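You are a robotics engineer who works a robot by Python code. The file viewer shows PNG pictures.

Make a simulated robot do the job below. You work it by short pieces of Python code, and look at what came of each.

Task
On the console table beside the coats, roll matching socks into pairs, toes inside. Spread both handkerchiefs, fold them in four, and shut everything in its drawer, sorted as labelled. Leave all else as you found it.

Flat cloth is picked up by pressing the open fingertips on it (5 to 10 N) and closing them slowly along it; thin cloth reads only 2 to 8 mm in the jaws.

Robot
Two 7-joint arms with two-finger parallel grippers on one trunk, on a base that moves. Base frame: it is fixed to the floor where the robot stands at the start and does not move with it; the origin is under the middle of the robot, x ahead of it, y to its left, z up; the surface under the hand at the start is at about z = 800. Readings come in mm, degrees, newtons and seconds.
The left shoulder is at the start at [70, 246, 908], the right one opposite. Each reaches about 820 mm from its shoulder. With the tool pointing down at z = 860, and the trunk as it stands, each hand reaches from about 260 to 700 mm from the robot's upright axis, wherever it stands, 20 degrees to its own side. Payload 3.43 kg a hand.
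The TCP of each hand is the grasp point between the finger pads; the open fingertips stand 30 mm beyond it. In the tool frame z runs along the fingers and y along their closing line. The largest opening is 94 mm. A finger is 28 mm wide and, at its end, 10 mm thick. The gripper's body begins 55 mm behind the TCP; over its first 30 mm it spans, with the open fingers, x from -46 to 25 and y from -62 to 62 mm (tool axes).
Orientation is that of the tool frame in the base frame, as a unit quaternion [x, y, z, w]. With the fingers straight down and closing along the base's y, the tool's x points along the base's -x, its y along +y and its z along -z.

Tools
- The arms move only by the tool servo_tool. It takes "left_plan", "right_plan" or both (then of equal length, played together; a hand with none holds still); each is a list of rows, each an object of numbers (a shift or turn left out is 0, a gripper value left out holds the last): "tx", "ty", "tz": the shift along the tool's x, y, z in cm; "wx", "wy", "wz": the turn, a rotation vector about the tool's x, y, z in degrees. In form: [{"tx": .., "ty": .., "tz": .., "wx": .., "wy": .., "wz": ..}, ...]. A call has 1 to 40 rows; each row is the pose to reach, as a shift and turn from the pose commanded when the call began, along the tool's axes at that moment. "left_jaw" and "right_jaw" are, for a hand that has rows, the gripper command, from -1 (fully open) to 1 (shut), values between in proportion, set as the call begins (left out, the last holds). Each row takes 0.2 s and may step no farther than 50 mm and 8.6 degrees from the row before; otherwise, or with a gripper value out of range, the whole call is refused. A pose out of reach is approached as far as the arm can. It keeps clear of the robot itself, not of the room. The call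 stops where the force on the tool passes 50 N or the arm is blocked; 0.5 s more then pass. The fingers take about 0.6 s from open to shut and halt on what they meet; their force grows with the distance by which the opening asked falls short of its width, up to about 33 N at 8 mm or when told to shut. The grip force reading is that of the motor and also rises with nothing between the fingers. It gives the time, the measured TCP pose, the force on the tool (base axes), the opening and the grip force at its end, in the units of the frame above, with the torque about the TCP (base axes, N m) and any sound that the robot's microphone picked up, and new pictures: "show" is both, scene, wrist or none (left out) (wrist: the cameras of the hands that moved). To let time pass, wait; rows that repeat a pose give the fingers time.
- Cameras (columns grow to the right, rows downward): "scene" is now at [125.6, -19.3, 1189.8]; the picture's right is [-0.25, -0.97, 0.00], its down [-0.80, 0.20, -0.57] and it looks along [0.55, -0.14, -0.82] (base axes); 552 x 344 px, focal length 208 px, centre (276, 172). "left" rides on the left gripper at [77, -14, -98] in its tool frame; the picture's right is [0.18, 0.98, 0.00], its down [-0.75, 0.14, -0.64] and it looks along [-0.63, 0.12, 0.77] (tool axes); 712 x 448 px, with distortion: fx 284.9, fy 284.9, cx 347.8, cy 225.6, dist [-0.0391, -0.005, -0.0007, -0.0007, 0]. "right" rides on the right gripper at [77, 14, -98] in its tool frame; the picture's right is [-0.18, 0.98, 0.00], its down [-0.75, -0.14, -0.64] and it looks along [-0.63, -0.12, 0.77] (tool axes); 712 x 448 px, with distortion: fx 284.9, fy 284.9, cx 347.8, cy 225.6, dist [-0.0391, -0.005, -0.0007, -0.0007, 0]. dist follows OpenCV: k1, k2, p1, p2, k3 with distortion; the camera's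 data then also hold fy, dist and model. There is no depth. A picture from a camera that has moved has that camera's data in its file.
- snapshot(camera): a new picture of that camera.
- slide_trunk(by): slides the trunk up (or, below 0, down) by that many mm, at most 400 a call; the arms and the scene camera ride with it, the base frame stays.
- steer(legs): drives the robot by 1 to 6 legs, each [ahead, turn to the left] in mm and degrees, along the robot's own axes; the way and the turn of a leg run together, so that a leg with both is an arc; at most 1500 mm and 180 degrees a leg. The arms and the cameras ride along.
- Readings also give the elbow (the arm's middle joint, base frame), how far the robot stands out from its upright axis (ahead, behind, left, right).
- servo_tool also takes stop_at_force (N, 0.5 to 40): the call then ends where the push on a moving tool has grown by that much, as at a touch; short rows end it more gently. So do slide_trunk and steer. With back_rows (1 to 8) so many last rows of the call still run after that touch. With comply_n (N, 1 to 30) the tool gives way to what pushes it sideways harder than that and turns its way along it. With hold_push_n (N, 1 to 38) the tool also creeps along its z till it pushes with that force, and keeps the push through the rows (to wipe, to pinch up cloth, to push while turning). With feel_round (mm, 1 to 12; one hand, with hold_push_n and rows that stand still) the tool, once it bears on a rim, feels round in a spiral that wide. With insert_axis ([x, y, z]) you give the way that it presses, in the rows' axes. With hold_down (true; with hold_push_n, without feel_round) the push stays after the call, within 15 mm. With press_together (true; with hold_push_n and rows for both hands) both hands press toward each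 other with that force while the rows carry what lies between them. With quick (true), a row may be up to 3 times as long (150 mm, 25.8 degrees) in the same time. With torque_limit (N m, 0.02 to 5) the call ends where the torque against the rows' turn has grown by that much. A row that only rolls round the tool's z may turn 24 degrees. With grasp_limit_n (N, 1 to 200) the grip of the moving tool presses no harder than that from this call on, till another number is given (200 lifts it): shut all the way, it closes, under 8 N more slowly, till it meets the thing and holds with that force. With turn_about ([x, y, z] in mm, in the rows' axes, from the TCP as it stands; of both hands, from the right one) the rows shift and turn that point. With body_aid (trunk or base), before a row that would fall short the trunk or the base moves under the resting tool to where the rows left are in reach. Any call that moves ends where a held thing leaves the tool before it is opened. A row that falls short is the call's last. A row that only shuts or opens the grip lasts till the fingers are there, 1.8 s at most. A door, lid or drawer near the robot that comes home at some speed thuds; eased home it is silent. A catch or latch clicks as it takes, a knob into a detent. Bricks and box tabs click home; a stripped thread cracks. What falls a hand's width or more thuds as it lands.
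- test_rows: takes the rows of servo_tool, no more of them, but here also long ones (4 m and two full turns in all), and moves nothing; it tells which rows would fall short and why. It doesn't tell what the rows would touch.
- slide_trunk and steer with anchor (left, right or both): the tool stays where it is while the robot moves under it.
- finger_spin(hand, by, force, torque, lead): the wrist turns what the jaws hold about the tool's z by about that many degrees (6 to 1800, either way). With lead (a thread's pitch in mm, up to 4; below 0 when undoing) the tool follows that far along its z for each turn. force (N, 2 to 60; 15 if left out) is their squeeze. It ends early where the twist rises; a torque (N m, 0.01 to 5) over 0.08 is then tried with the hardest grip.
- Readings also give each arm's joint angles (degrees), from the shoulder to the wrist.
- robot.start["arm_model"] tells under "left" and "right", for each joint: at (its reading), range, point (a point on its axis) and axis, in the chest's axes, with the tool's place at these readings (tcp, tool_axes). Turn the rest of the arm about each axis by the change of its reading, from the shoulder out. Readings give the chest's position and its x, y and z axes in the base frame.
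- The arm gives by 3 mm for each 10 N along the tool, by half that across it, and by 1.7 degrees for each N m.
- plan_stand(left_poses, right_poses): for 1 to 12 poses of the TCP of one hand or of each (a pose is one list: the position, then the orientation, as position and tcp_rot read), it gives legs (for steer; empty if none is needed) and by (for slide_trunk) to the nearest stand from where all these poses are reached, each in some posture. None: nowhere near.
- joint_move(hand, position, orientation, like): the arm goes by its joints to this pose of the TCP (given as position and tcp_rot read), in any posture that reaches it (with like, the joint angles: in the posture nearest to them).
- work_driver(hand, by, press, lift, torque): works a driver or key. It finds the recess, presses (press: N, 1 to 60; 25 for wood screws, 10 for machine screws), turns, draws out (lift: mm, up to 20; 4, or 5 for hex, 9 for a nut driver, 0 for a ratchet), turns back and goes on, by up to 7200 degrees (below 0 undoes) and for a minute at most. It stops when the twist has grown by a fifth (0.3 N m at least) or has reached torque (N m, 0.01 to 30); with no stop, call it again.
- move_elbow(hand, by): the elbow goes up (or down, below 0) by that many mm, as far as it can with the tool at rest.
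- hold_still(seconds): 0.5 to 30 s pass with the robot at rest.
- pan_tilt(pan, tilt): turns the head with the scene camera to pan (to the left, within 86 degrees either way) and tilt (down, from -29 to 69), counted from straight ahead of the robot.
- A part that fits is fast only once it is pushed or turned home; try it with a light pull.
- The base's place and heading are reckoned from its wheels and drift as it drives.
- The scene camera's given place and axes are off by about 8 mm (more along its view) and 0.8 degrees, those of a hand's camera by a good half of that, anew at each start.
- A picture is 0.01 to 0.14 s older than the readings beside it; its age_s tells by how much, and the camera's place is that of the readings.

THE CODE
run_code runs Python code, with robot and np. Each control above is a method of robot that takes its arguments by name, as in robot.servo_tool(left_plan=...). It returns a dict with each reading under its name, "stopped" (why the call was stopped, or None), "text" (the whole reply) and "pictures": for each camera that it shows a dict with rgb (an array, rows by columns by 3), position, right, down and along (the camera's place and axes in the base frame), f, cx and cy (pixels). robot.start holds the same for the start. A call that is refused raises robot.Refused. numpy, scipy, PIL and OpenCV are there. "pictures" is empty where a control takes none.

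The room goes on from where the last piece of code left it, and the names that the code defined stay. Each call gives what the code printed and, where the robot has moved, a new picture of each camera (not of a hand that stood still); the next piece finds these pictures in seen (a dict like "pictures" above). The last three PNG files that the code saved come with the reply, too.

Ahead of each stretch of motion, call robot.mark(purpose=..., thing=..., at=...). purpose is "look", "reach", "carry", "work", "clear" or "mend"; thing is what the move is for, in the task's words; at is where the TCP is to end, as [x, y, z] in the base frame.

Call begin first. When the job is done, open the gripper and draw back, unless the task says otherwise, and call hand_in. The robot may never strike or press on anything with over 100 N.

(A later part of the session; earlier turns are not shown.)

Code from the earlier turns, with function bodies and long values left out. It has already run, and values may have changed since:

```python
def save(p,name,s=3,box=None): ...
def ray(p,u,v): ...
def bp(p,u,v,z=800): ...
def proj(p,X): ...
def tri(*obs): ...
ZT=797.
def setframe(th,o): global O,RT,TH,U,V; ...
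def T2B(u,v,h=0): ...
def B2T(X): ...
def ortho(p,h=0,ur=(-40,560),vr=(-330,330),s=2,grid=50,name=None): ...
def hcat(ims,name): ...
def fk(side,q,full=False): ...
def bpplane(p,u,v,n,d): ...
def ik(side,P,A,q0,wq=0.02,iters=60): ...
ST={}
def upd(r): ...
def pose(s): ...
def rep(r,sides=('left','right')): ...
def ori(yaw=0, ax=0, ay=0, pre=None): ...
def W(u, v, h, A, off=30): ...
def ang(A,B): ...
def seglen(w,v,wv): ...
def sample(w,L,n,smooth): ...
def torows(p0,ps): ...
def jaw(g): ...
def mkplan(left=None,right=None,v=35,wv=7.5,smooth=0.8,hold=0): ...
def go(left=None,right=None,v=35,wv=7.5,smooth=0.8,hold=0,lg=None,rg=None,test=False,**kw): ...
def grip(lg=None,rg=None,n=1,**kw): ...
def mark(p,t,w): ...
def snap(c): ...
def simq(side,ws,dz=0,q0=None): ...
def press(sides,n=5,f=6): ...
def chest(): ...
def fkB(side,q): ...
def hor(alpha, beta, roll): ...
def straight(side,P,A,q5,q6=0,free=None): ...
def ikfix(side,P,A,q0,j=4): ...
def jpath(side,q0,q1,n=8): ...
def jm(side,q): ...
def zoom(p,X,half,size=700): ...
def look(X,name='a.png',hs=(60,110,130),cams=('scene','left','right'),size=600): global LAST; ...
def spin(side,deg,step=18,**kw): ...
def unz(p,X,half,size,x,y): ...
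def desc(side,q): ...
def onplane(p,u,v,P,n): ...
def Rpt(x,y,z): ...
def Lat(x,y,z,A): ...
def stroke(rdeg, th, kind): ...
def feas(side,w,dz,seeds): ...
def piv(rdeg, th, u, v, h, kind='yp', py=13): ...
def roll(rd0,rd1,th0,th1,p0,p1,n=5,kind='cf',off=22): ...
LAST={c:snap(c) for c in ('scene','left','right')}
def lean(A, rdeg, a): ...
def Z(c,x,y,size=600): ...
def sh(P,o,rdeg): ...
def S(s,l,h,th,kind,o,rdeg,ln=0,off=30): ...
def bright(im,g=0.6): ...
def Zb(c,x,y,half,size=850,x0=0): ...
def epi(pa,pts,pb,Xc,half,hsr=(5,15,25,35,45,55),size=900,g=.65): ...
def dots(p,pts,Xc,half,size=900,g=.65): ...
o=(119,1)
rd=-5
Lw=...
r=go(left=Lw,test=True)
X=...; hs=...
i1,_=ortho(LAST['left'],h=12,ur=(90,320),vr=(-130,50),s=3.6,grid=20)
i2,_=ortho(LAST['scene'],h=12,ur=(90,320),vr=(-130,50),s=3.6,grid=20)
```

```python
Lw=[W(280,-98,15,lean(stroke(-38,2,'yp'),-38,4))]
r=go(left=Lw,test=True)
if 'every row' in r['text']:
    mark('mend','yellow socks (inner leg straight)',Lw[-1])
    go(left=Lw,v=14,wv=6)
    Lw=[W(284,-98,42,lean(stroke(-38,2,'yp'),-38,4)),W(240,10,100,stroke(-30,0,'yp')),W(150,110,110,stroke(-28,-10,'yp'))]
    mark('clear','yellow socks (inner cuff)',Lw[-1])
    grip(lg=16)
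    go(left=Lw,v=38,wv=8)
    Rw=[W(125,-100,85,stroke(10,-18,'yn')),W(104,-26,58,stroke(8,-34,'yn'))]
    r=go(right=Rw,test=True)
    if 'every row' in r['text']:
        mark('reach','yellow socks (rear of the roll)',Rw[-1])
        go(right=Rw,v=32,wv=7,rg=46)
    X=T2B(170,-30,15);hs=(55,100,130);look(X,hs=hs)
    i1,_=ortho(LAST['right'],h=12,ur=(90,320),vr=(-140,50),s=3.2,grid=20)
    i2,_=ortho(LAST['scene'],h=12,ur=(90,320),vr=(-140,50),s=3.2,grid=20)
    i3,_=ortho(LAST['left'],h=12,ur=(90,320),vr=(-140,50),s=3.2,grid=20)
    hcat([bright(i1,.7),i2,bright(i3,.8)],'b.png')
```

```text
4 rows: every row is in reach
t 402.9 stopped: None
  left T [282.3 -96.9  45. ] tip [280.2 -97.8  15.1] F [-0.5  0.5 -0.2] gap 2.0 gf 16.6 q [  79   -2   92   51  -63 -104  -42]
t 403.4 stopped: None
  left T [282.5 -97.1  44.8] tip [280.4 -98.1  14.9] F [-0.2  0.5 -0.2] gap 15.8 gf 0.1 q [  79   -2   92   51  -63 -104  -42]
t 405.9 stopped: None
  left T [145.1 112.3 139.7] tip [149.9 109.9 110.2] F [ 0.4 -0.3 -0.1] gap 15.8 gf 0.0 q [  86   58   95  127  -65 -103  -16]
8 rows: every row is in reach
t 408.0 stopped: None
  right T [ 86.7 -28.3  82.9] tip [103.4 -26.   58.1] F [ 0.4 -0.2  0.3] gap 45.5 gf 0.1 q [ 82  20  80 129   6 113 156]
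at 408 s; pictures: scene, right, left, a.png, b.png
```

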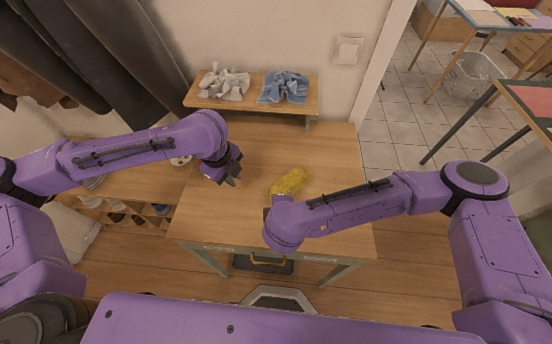

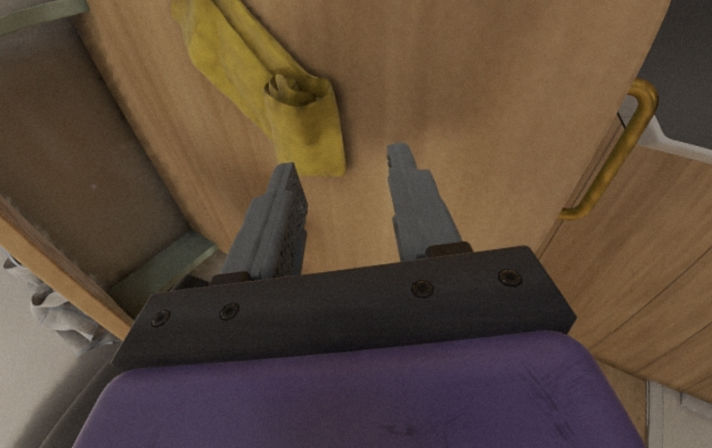

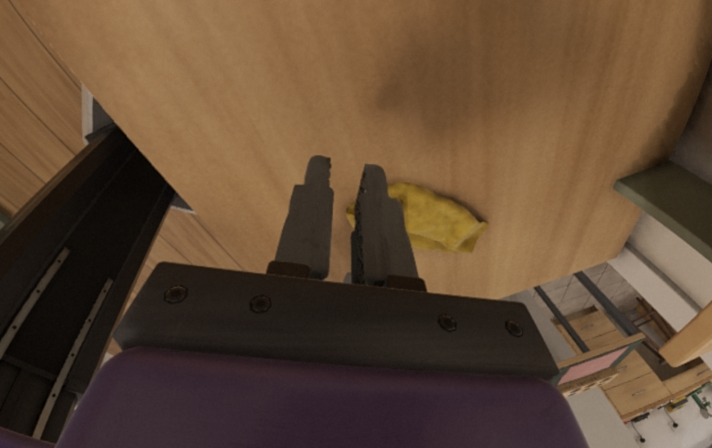

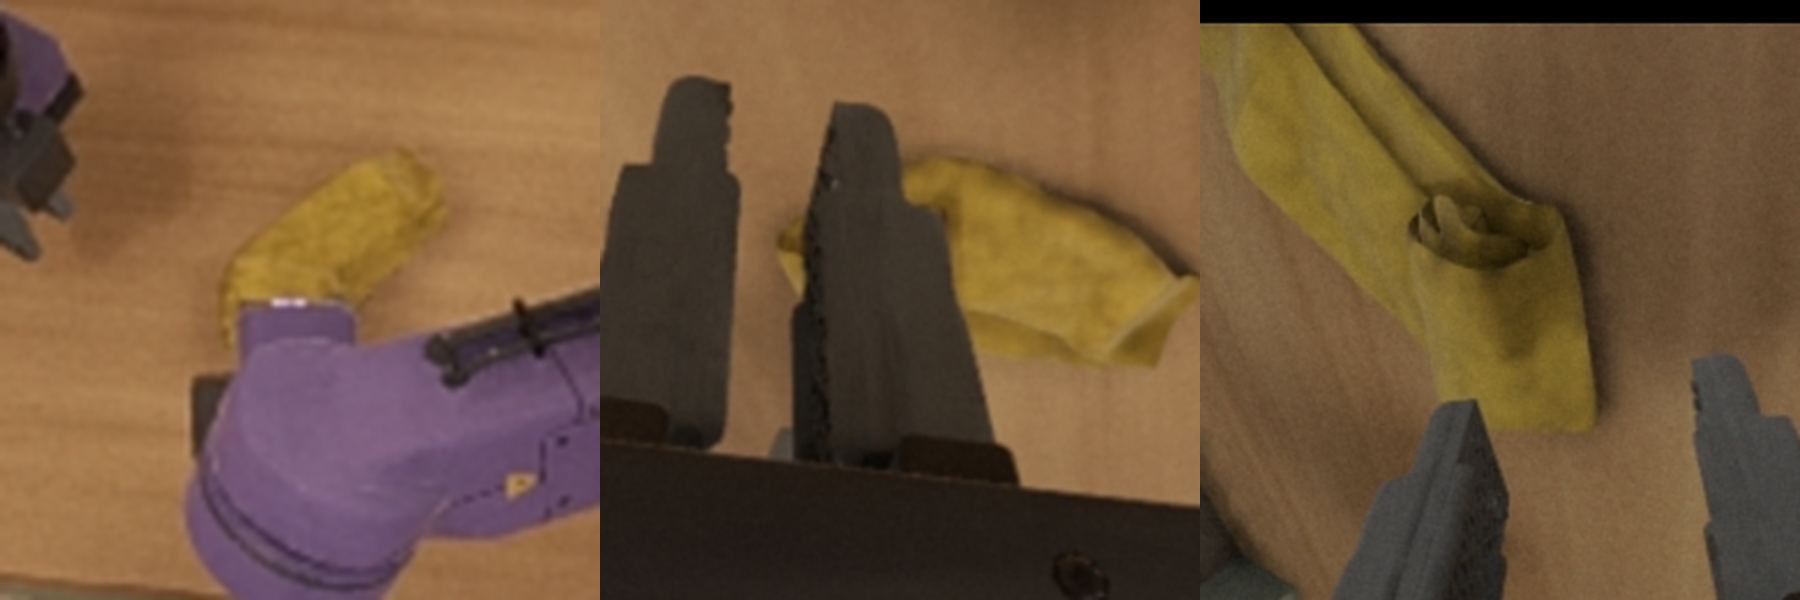

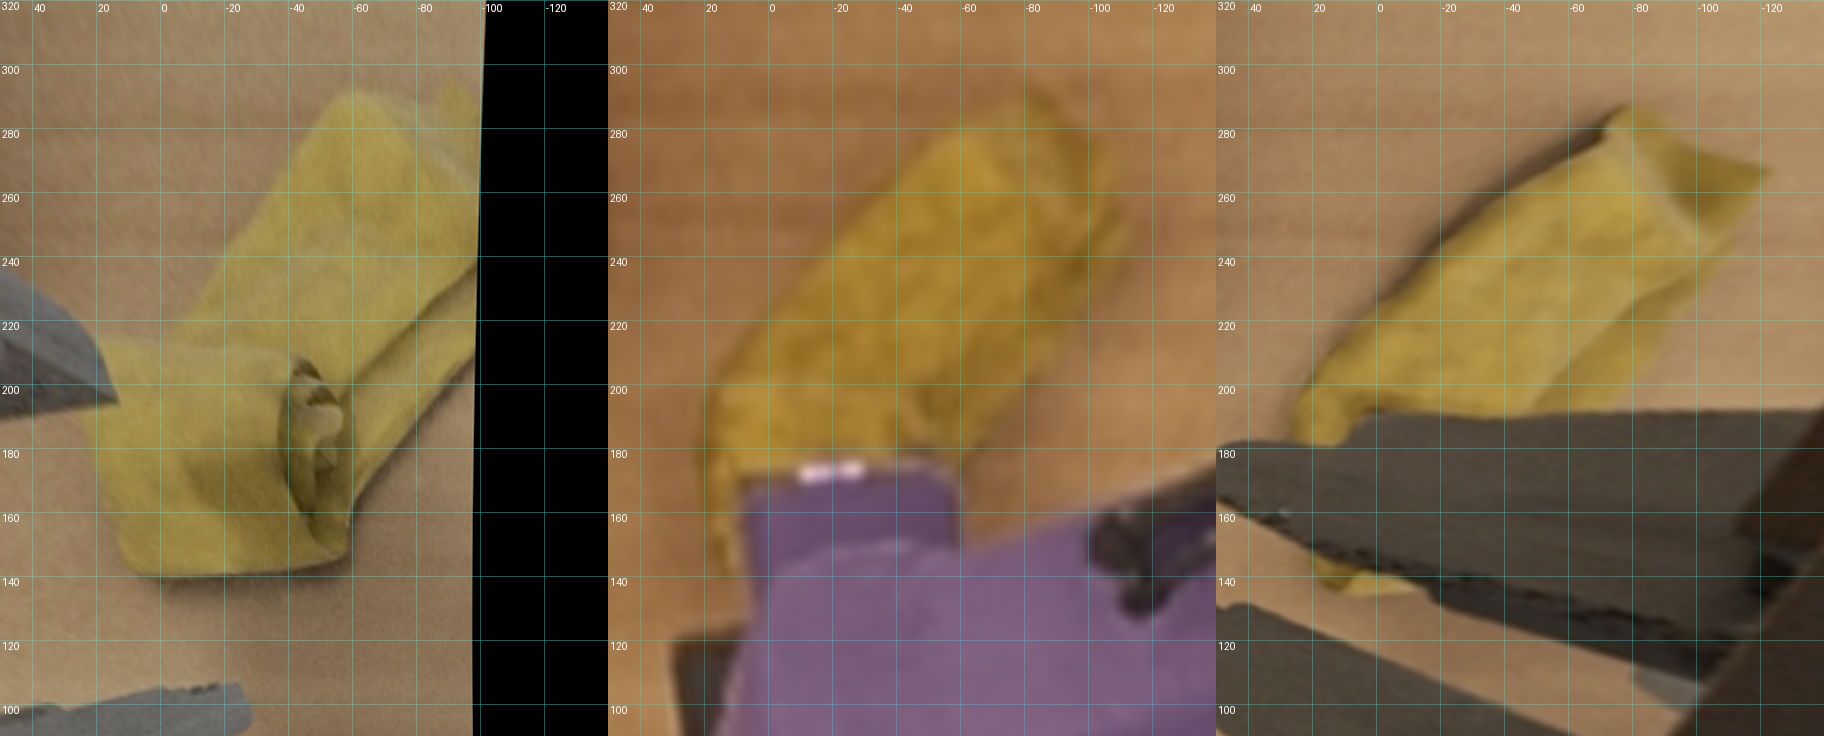

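```python
o=(137,-24);rd=5
w=[S(-6,0,42,-35,'yn',o,rd),S(8,0,24,-36,'yn',o,rd)]
mark('reach','yellow socks (rear of the roll)',w[-1])
r=go(right=w,v=22)
go(right=[S(22,0,14.5,-36,'yn',o,rd)],v=12,rg=0,hold=3,grasp_limit_n=16)
look(X,hs=(55,100,110))
Rw=[W(140,-24,38,stroke(6,-22,'yn')),W(116,-26,54,stroke(4,-4,'yn')),W(140,-32,62,stroke(-12,16,'yn')),W(165,-42,51,stroke(-25,33,'yn')),W(181,-50,35,stroke(-33,46,'yn'))]
r=go(right=Rw,test=True)
```

```text
t 409.3 stopped: None
  right T [128.  -24.8  47.6] tip [145.4 -23.3  23.2] F [0.6 0.7 0.8] gap 45.5 gf 0.0 q [ 78  20  78 120   3 107 157]
t 411.2 stopped: None
  right T [141.9 -24.1  39.4] tip [159.6 -22.5  15.3] F [0.6 0.6 2.2] gap 11.0 gf 2.4 q [ 77  20  78 118   2 104 157]
15 rows: every row is in reach
at 411 s; pictures: scene, right, a.png
```

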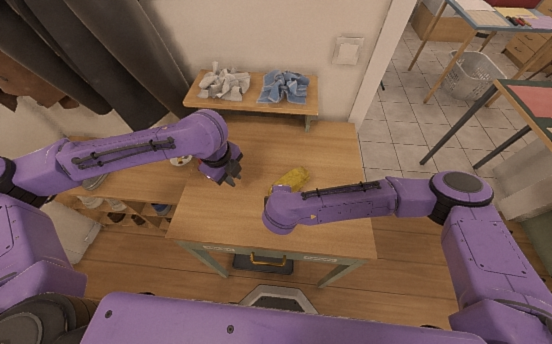

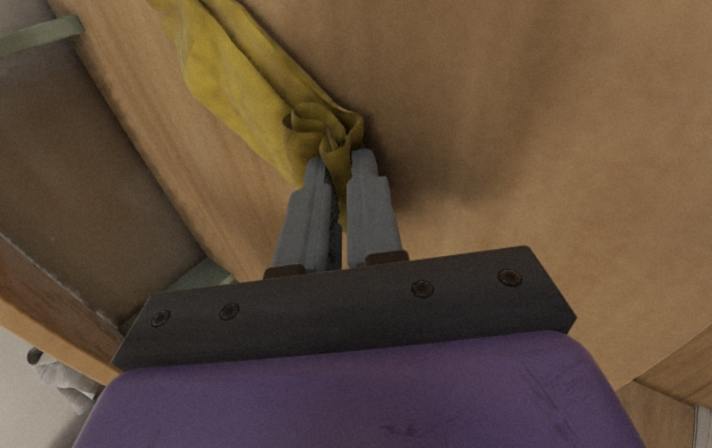

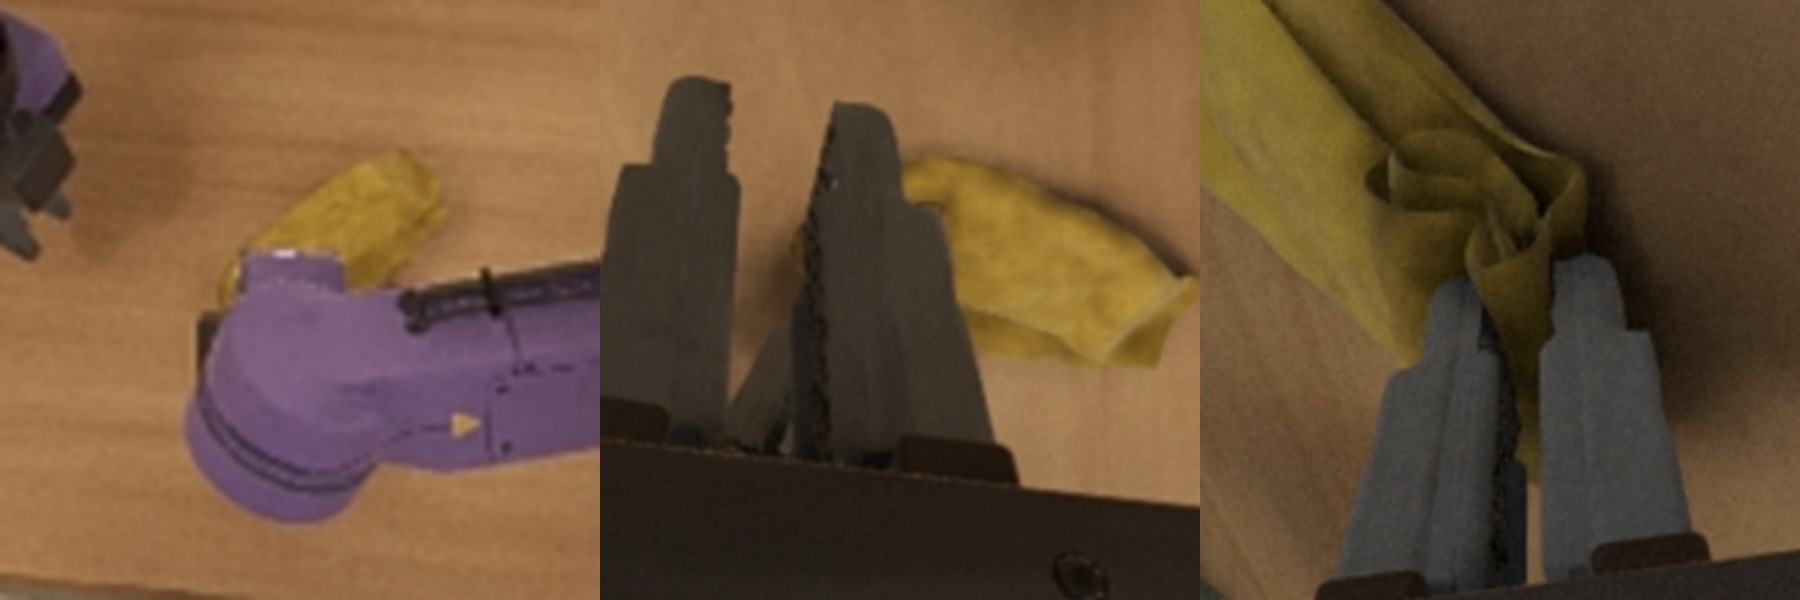

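```python
mark('work','yellow socks (turn over the heels)',Rw[-1])
go(right=Rw,v=20,wv=6.5)
Lw=[W(118,55,88,stroke(-26,-24,'yp')),W(112,-8,62,stroke(-26,-35,'yp'))]
r=go(left=Lw,test=True)
X=T2B(165,-40,20);hs=(40,100,120);look(X,hs=hs)
i1,_=ortho(LAST['right'],h=12,ur=(90,290),vr=(-130,30),s=3.6,grid=20)
i2,_=ortho(LAST['scene'],h=15,ur=(90,290),vr=(-130,30),s=3.6,grid=20)
hcat([bright(i1,.7),i2],'b.png')
```

```text
t 414.9 stopped: None
  right T [198.8 -61.5  55.6] tip [180.7 -49.8  34.7] F [-0.7  0.6 -1.9] gap 6.7 gf 18.5 q [ 66  16 108  63  67 122 127]
6 rows: every row is in reach
at 415 s; pictures: scene, right, a.png, b.png
```

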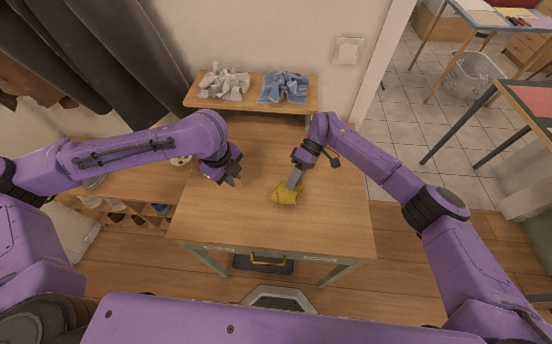

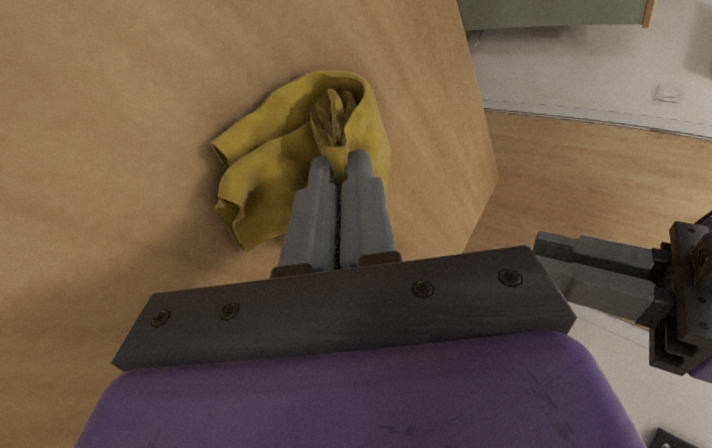

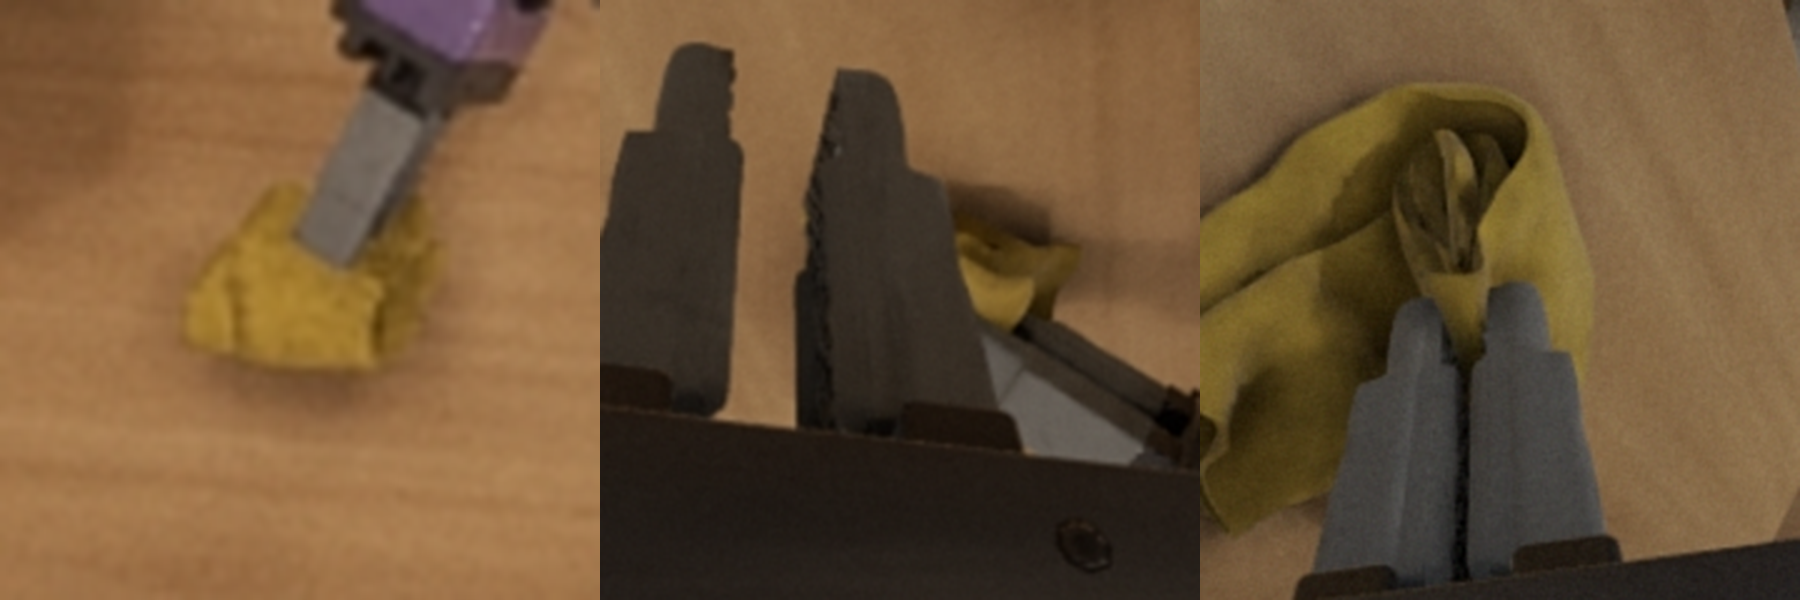

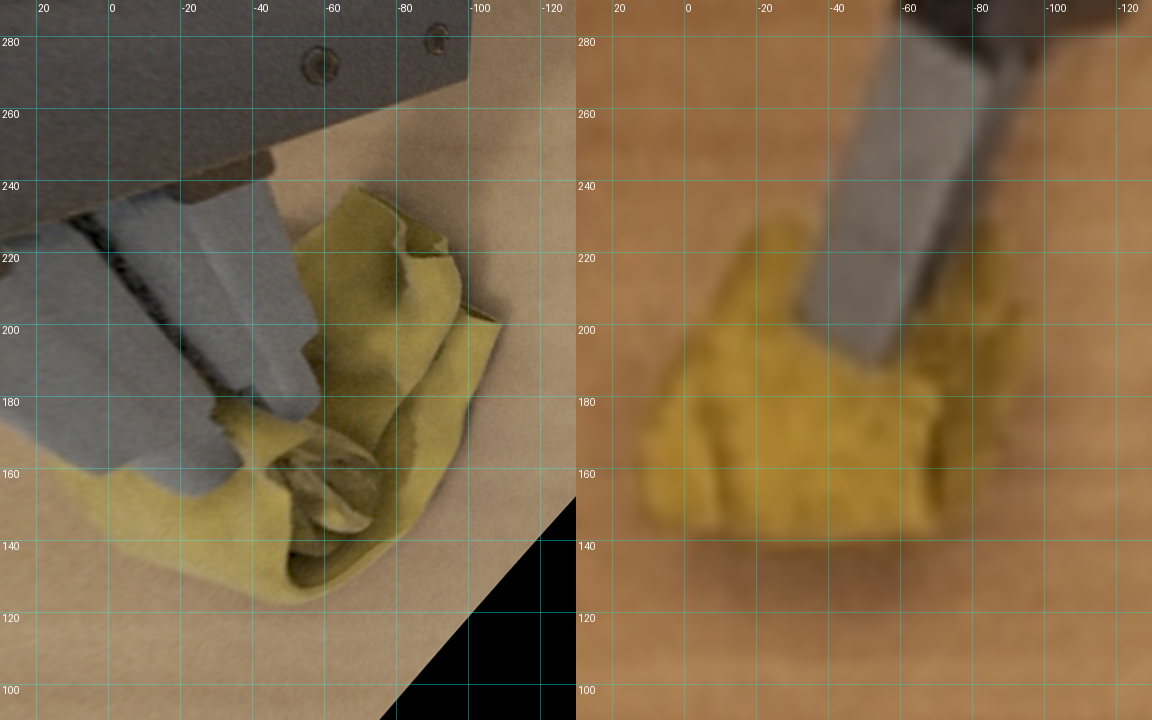

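```python
Lw=[W(120,40,88,stroke(-16,-24,'yp')),W(112,-34,64,stroke(-9,-36,'yp'))]
Rw=[W(188,-57,31,stroke(-32,46,'yn'))]
r=go(left=Lw,right=Rw,test=True)
if 'every row' in r['text']:
    mark('reach','yellow socks (rear of the roll)',Lw[-1])
    go(left=Lw,right=Rw,v=28,wv=6,lg=46)
    hs=(40,100,120);look(X,hs=hs)
```

```text
7 rows: every row is in reach
t 417.4 stopped: None
  left T [ 94.  -31.5  88.7] tip [111.5 -34.5  64.5] F [-0.2 -1.2  0.8] gap 45.9 gf 0.1 q [  80   29   81  135 -106 -112   45]
  right T [205.9 -68.7  52.2] tip [187.5 -57.3  31.5] F [-0.   0.4 -1.7] gap 6.7 gf 18.2 q [ 67  15 106  59  67 124 123]
at 417 s; pictures: scene, right, left, a.png
```

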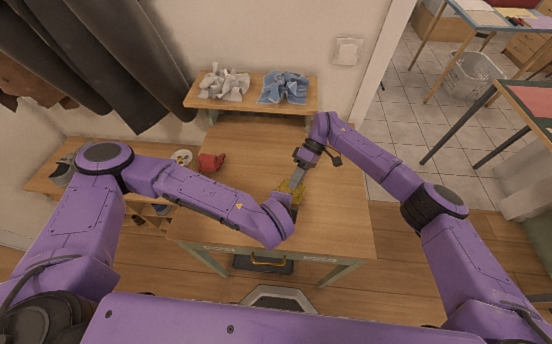

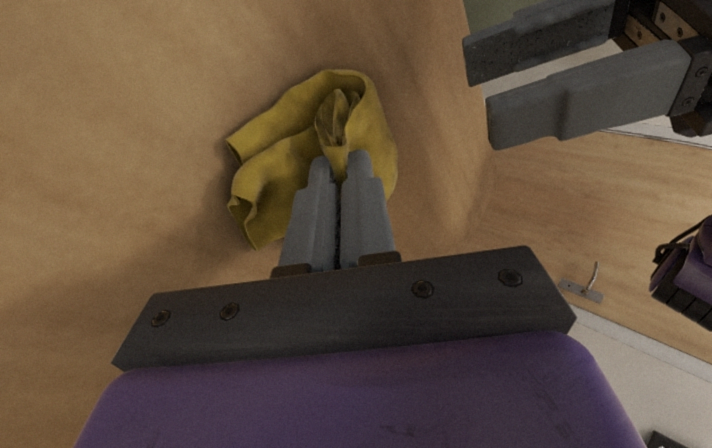

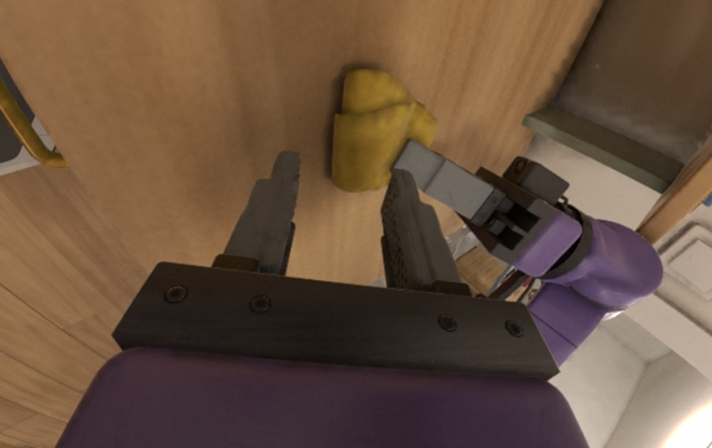

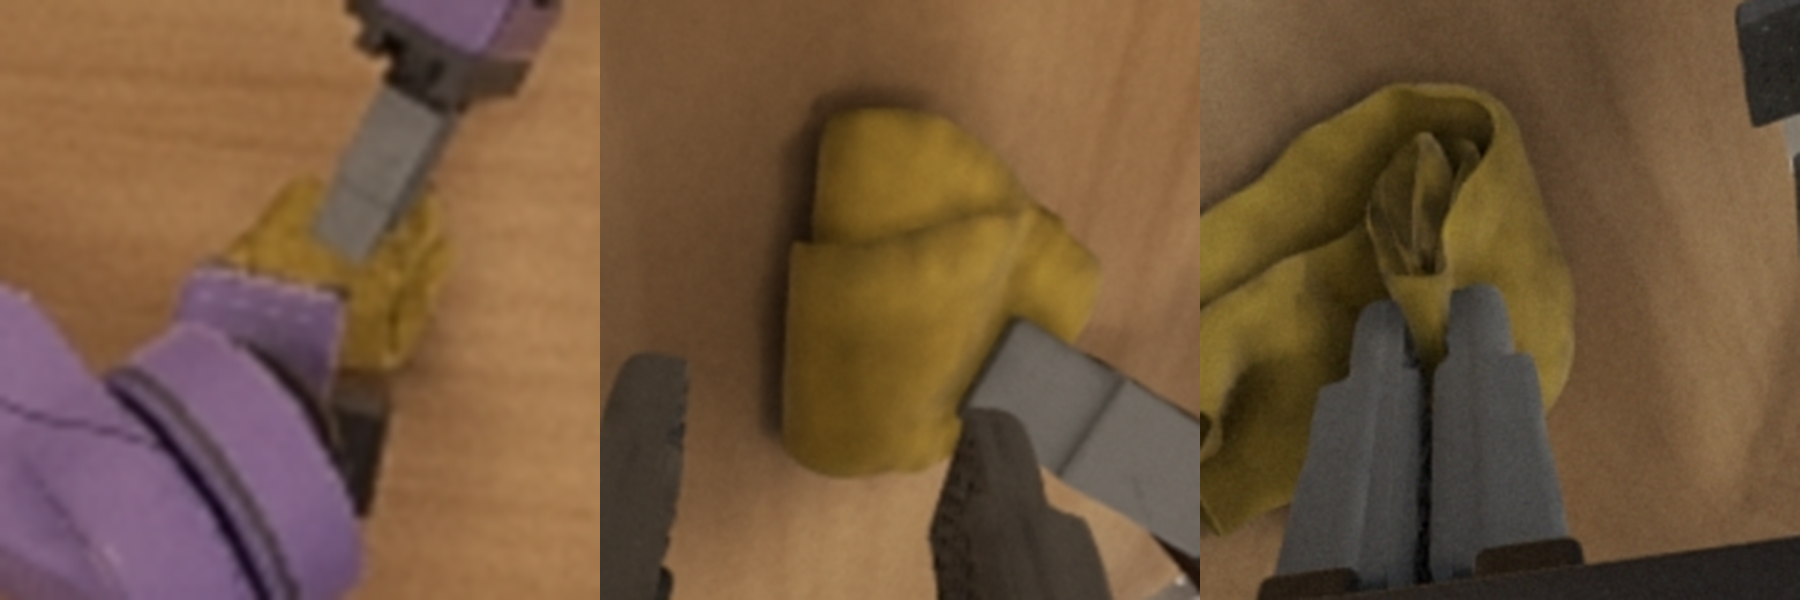

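```python
o=(138,-40);rd=-6
for nm,z in (('L innerleft',Z('left',822,130)),('L left',Z('left',792,245)),('L mid',Z('left',786,340)),('L right',Z('left',785,445)),('R right',Z('right',1500,100)),('R mid',Z('right',1545,200)),('R left',Z('right',1574,310))):
    print(nm,[sh(bp(*z,ZT+h),o,rd).tolist() for h in (8,14,20,26,32,38)])
P,A=pose('right');print('right tip',sh(P+30*A[:,2],o,rd),[sh(P+30*A[:,2]+a*14*A[:,0]+b*13*A[:,1],o,rd).tolist() for a in (1,-1) for b in (1,-1)])
```

```text
L innerleft [[6.2, 37.4, 8.0], [1.6, 39.3, 14.0], [-3.0, 41.2, 20.0], [-7.7, 43.1, 26.0], [-12.3, 45.0, 32.0], [-16.9, 46.9, 38.0]]
L left [[2.0, 13.9, 8.0], [-2.5, 16.8, 14.0], [-6.9, 19.6, 20.0], [-11.4, 22.4, 26.0], [-15.8, 25.3, 32.0], [-20.3, 28.1, 38.0]]
L mid [[3.4, -9.1, 8.0], [-1.1, -5.4, 14.0], [-5.6, -1.6, 20.0], [-10.1, 2.2, 26.0], [-14.6, 5.9, 32.0], [-19.1, 9.7, 38.0]]
L right [[7.1, -39.9, 8.0], [2.4, -34.9, 14.0], [-2.2, -29.9, 20.0], [-6.9, -24.9, 26.0], [-11.5, -19.9, 32.0], [-16.2, -15.0, 38.0]]
R right [[-9.9, -22.1, 8.0], [-4.8, -26.7, 14.0], [0.3, -31.4, 20.0], [5.4, -36.0, 26.0], [10.5, -40.7, 32.0], [15.5, -45.3, 38.0]]
R mid [[-8.6, 8.7, 8.0], [-3.6, 2.5, 14.0], [1.4, -3.7, 20.0], [6.4, -9.8, 26.0], [11.4, -16.0, 32.0], [16.5, -22.2, 38.0]]
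R left [[-0.1, 45.2, 8.0], [4.5, 37.2, 14.0], [9.1, 29.3, 20.0], [13.7, 21.3, 26.0], [18.3, 13.4, 32.0], [22.9, 5.4, 38.0]]
right tip [ 51.  -12.   31.5] [[36.8, -20.7, 40.9], [53.0, -28.5, 22.1], [49.0, 4.5, 40.9], [65.2, -3.4, 22.1]]
at 417 s; pictures: none, as the robot has not moved
```

```python
w=[S(-6,0,44,-37,'yp',o,rd),S(8,0,25,-38,'yp',o,rd)]
mark('reach','yellow socks (roll)',w[-1])
r=go(left=w,v=16,stop_at_force=8)
if not r['stopped']:
    go(left=[S(23,0,16,-38,'yp',o,rd)],v=12,lg=0,hold=3,grasp_limit_n=22)
    if ST['left_grasp_force']>2:
        Rw=[W(204,-68,50,stroke(-32,45,'yn')),W(210,-125,92,stroke(-20,28,'yn')),W(190,-200,130,stroke(0,5,'yn'))]
        mark('clear','yellow socks (roll)',Rw[-1])
        grip(rg=18)
        go(right=Rw,v=35,wv=8)
look(X,hs=(40,100,70));print(ST['left_finger_gap'],ST['left_grasp_force'])
```

```text
t 420.0 stopped: None
  left T [127.4 -38.3  48.4] tip [145.7 -40.2  24.7] F [-0.3 -0.9  0.6] gap 45.9 gf 0.0 q [  77   26   77  126 -114 -106   43]
t 421.9 stopped: None
  left T [143.4 -40.2  40.7] tip [162.  -42.1  17.2] F [ 0.2 -0.3  4.1] gap 6.8 gf 24.6 q [  76   26   78  122 -117 -104   41]
t 422.6 stopped: None
  right T [205.9 -68.4  52.5] tip [187.5 -57.   31.8] F [-0.9  0.  -2.9] gap 17.6 gf 0.0 q [ 67  15 106  59  67 124 123]
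t 424.9 stopped: None
  right T [ 192.5 -199.4  159.2] tip [ 189.9 -199.3  129.3] F [ 0.7  1.2 -0.6] gap 17.6 gf 0.1 q [ 86  44  99 104  50 123 108]
6.7 24.1
at 425 s; pictures: scene, right, left, a.png
```

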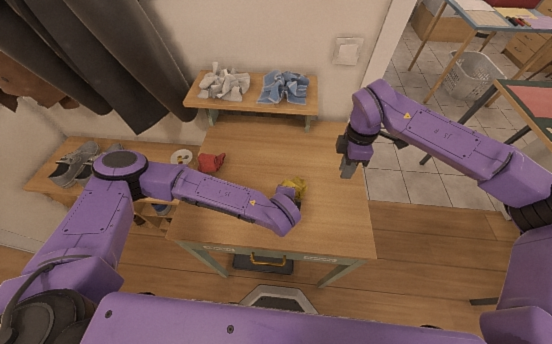

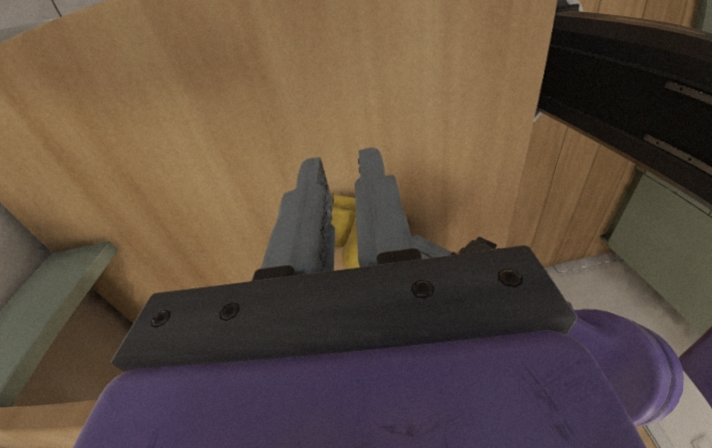

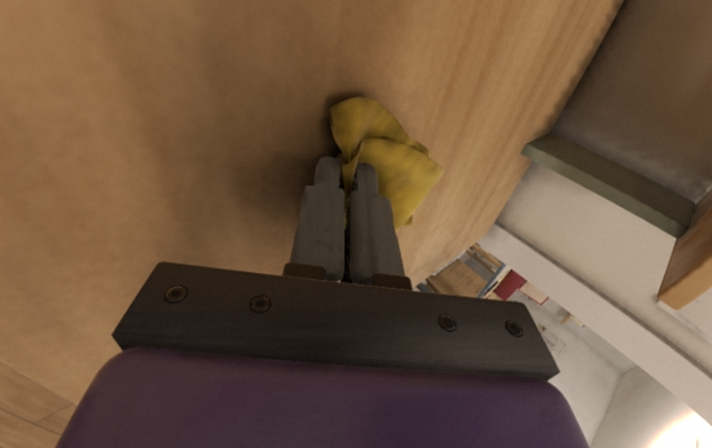

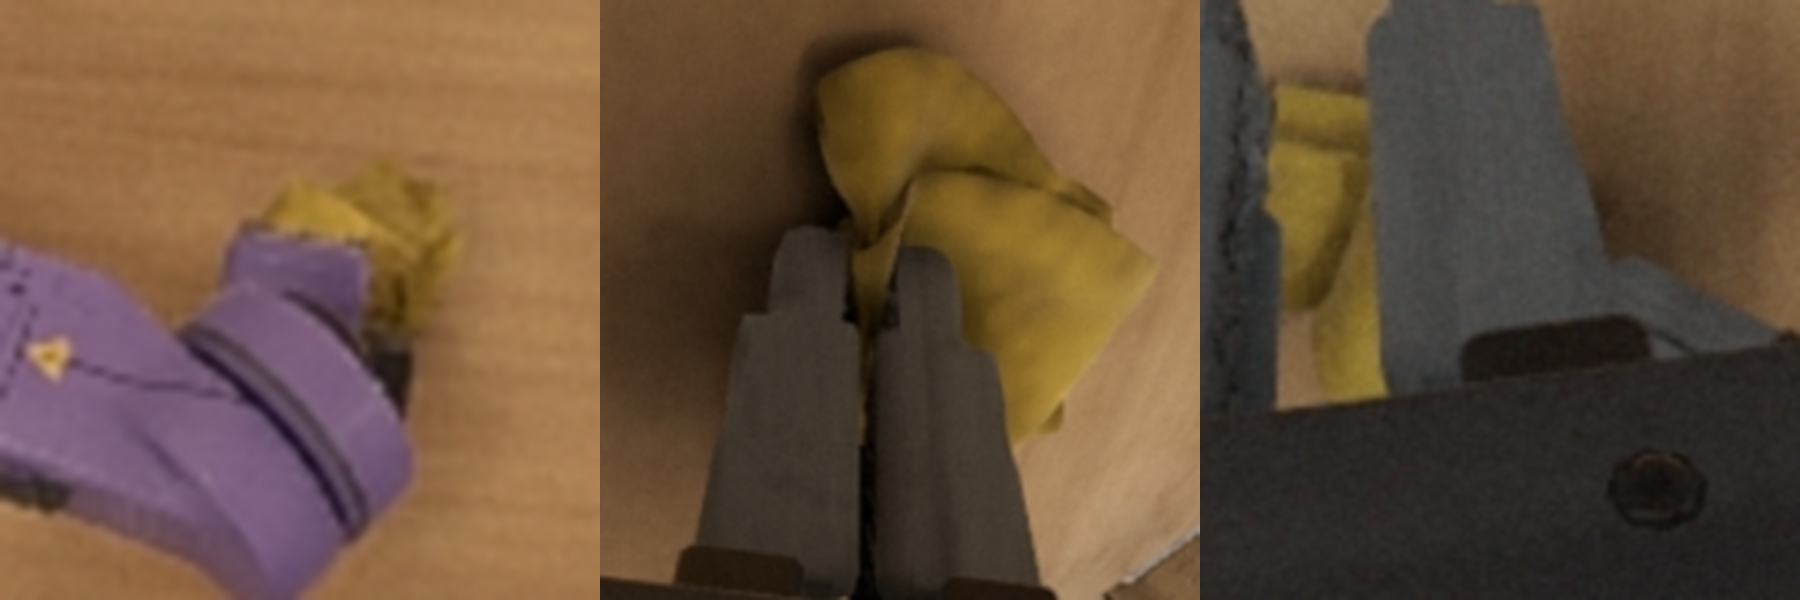

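```python
Lw=[W(125,-45,22,stroke(10,-36,'yp')),W(80,-50,26,stroke(26,-28,'yp')),W(88,-48,52,stroke(21,-8,'yp')),W(112,-44,61,lean(stroke(9,14,'yp'),9,2)),W(137,-42,51,lean(stroke(-2,32,'yp'),-2,5)),W(153,-42,34,lean(stroke(-8,43,'yp'),-8,8))]
r=go(left=Lw,test=True)
if 'every row' in r['text']:
    mark('work','yellow socks (last turn)',Lw[-1])
    go(left=Lw,v=20,wv=6)
    X=T2B(135,-40,20);hs=(34,120,80);look(X,hs=hs)
```

```text
17 rows: every row is in reach
t 429.8 stopped: None
  left T [174.2 -42.1  55.9] tip [153.4 -42.2  34.3] F [-0.   1.2 -0.2] gap 6.1 gf 22.2 q [  72    4   98   54  -15 -146   12]
at 430 s; pictures: scene, left, a.png
```

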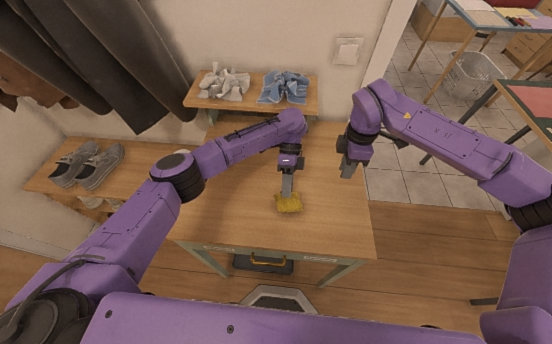

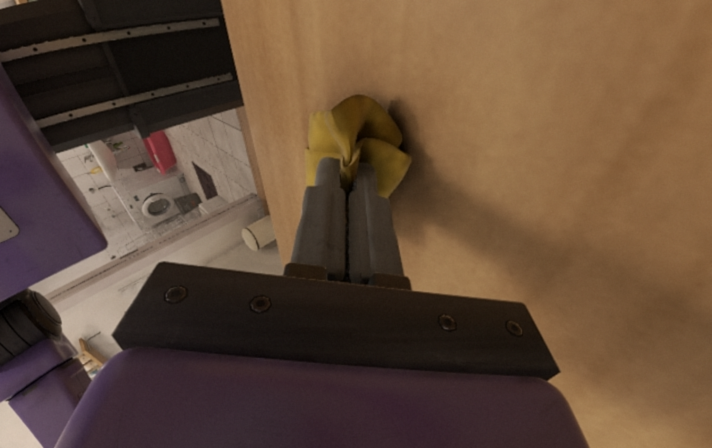

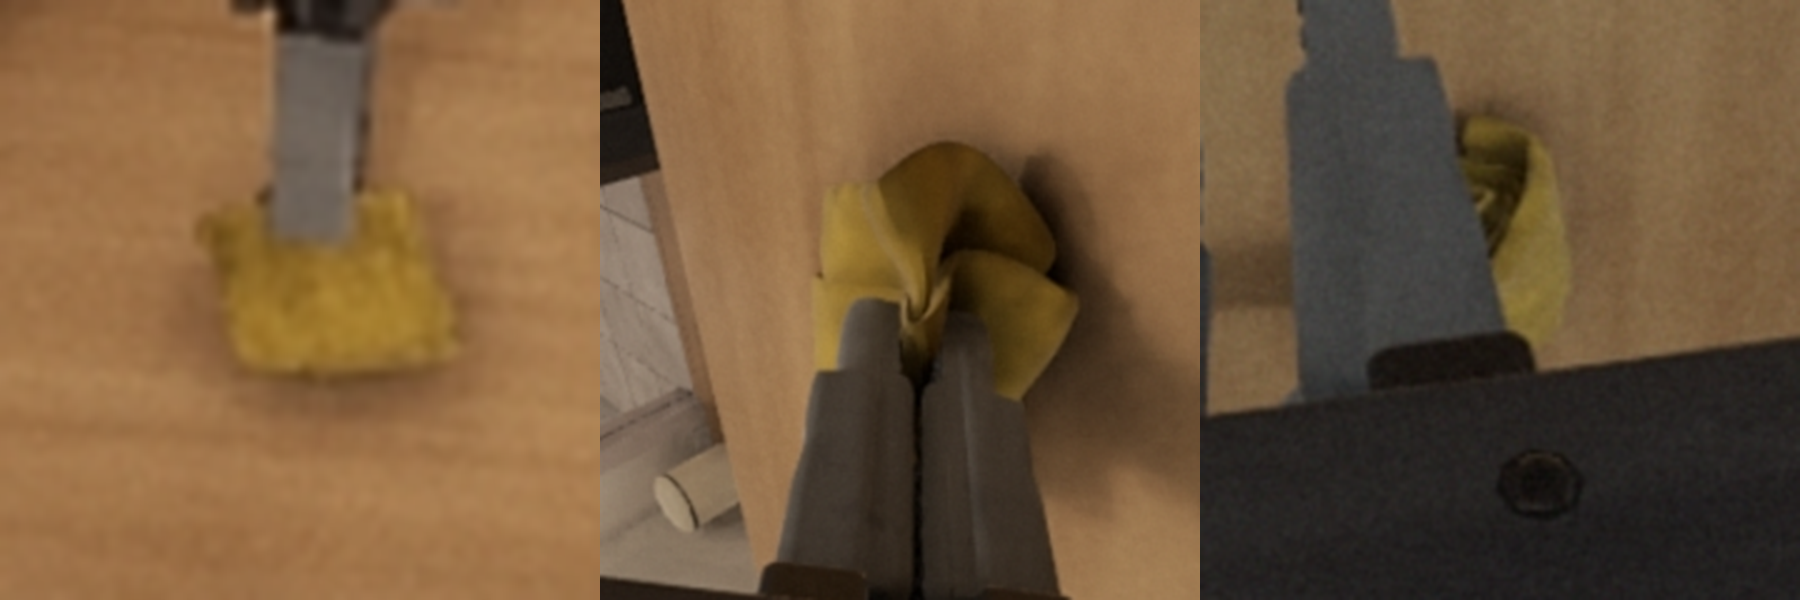

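```python
Lw=[W(160,-42,31,lean(stroke(-8,43,'yp'),-8,9))]
Rw=[W(120,-125,92,stroke(10,-12,'yn')),W(84,-52,64,stroke(9,-34,'yn'))]
r=go(left=Lw,right=Rw,test=True)
if 'every row' in r['text']:
    mark('reach','yellow socks (rear of the roll)',Rw[-1])
    go(left=Lw,right=Rw,v=30,wv=7,rg=50)
    hs=(34,100,80);look(X,hs=hs)
    hcat([bright(zoom(LAST['left'],X,90,850)),bright(zoom(LAST['right'],X,80,850))],'b.png')
```

```text
8 rows: every row is in reach
t 432.1 stopped: None
  left T [180.9 -41.4  51.8] tip [160.2 -41.8  30.1] F [-0.3  1.1  0. ] gap 6.1 gf 22.6 q [  74    4   94   52  -15 -143    7]
  right T [ 67.4 -55.8  87.8] tip [ 84.1 -53.3  63. ] F [0.7 1.1 0.7] gap 49.7 gf 0.1 q [ 80  26  81 136   1 117 152]
at 432 s; pictures: scene, right, left, a.png, b.png
```

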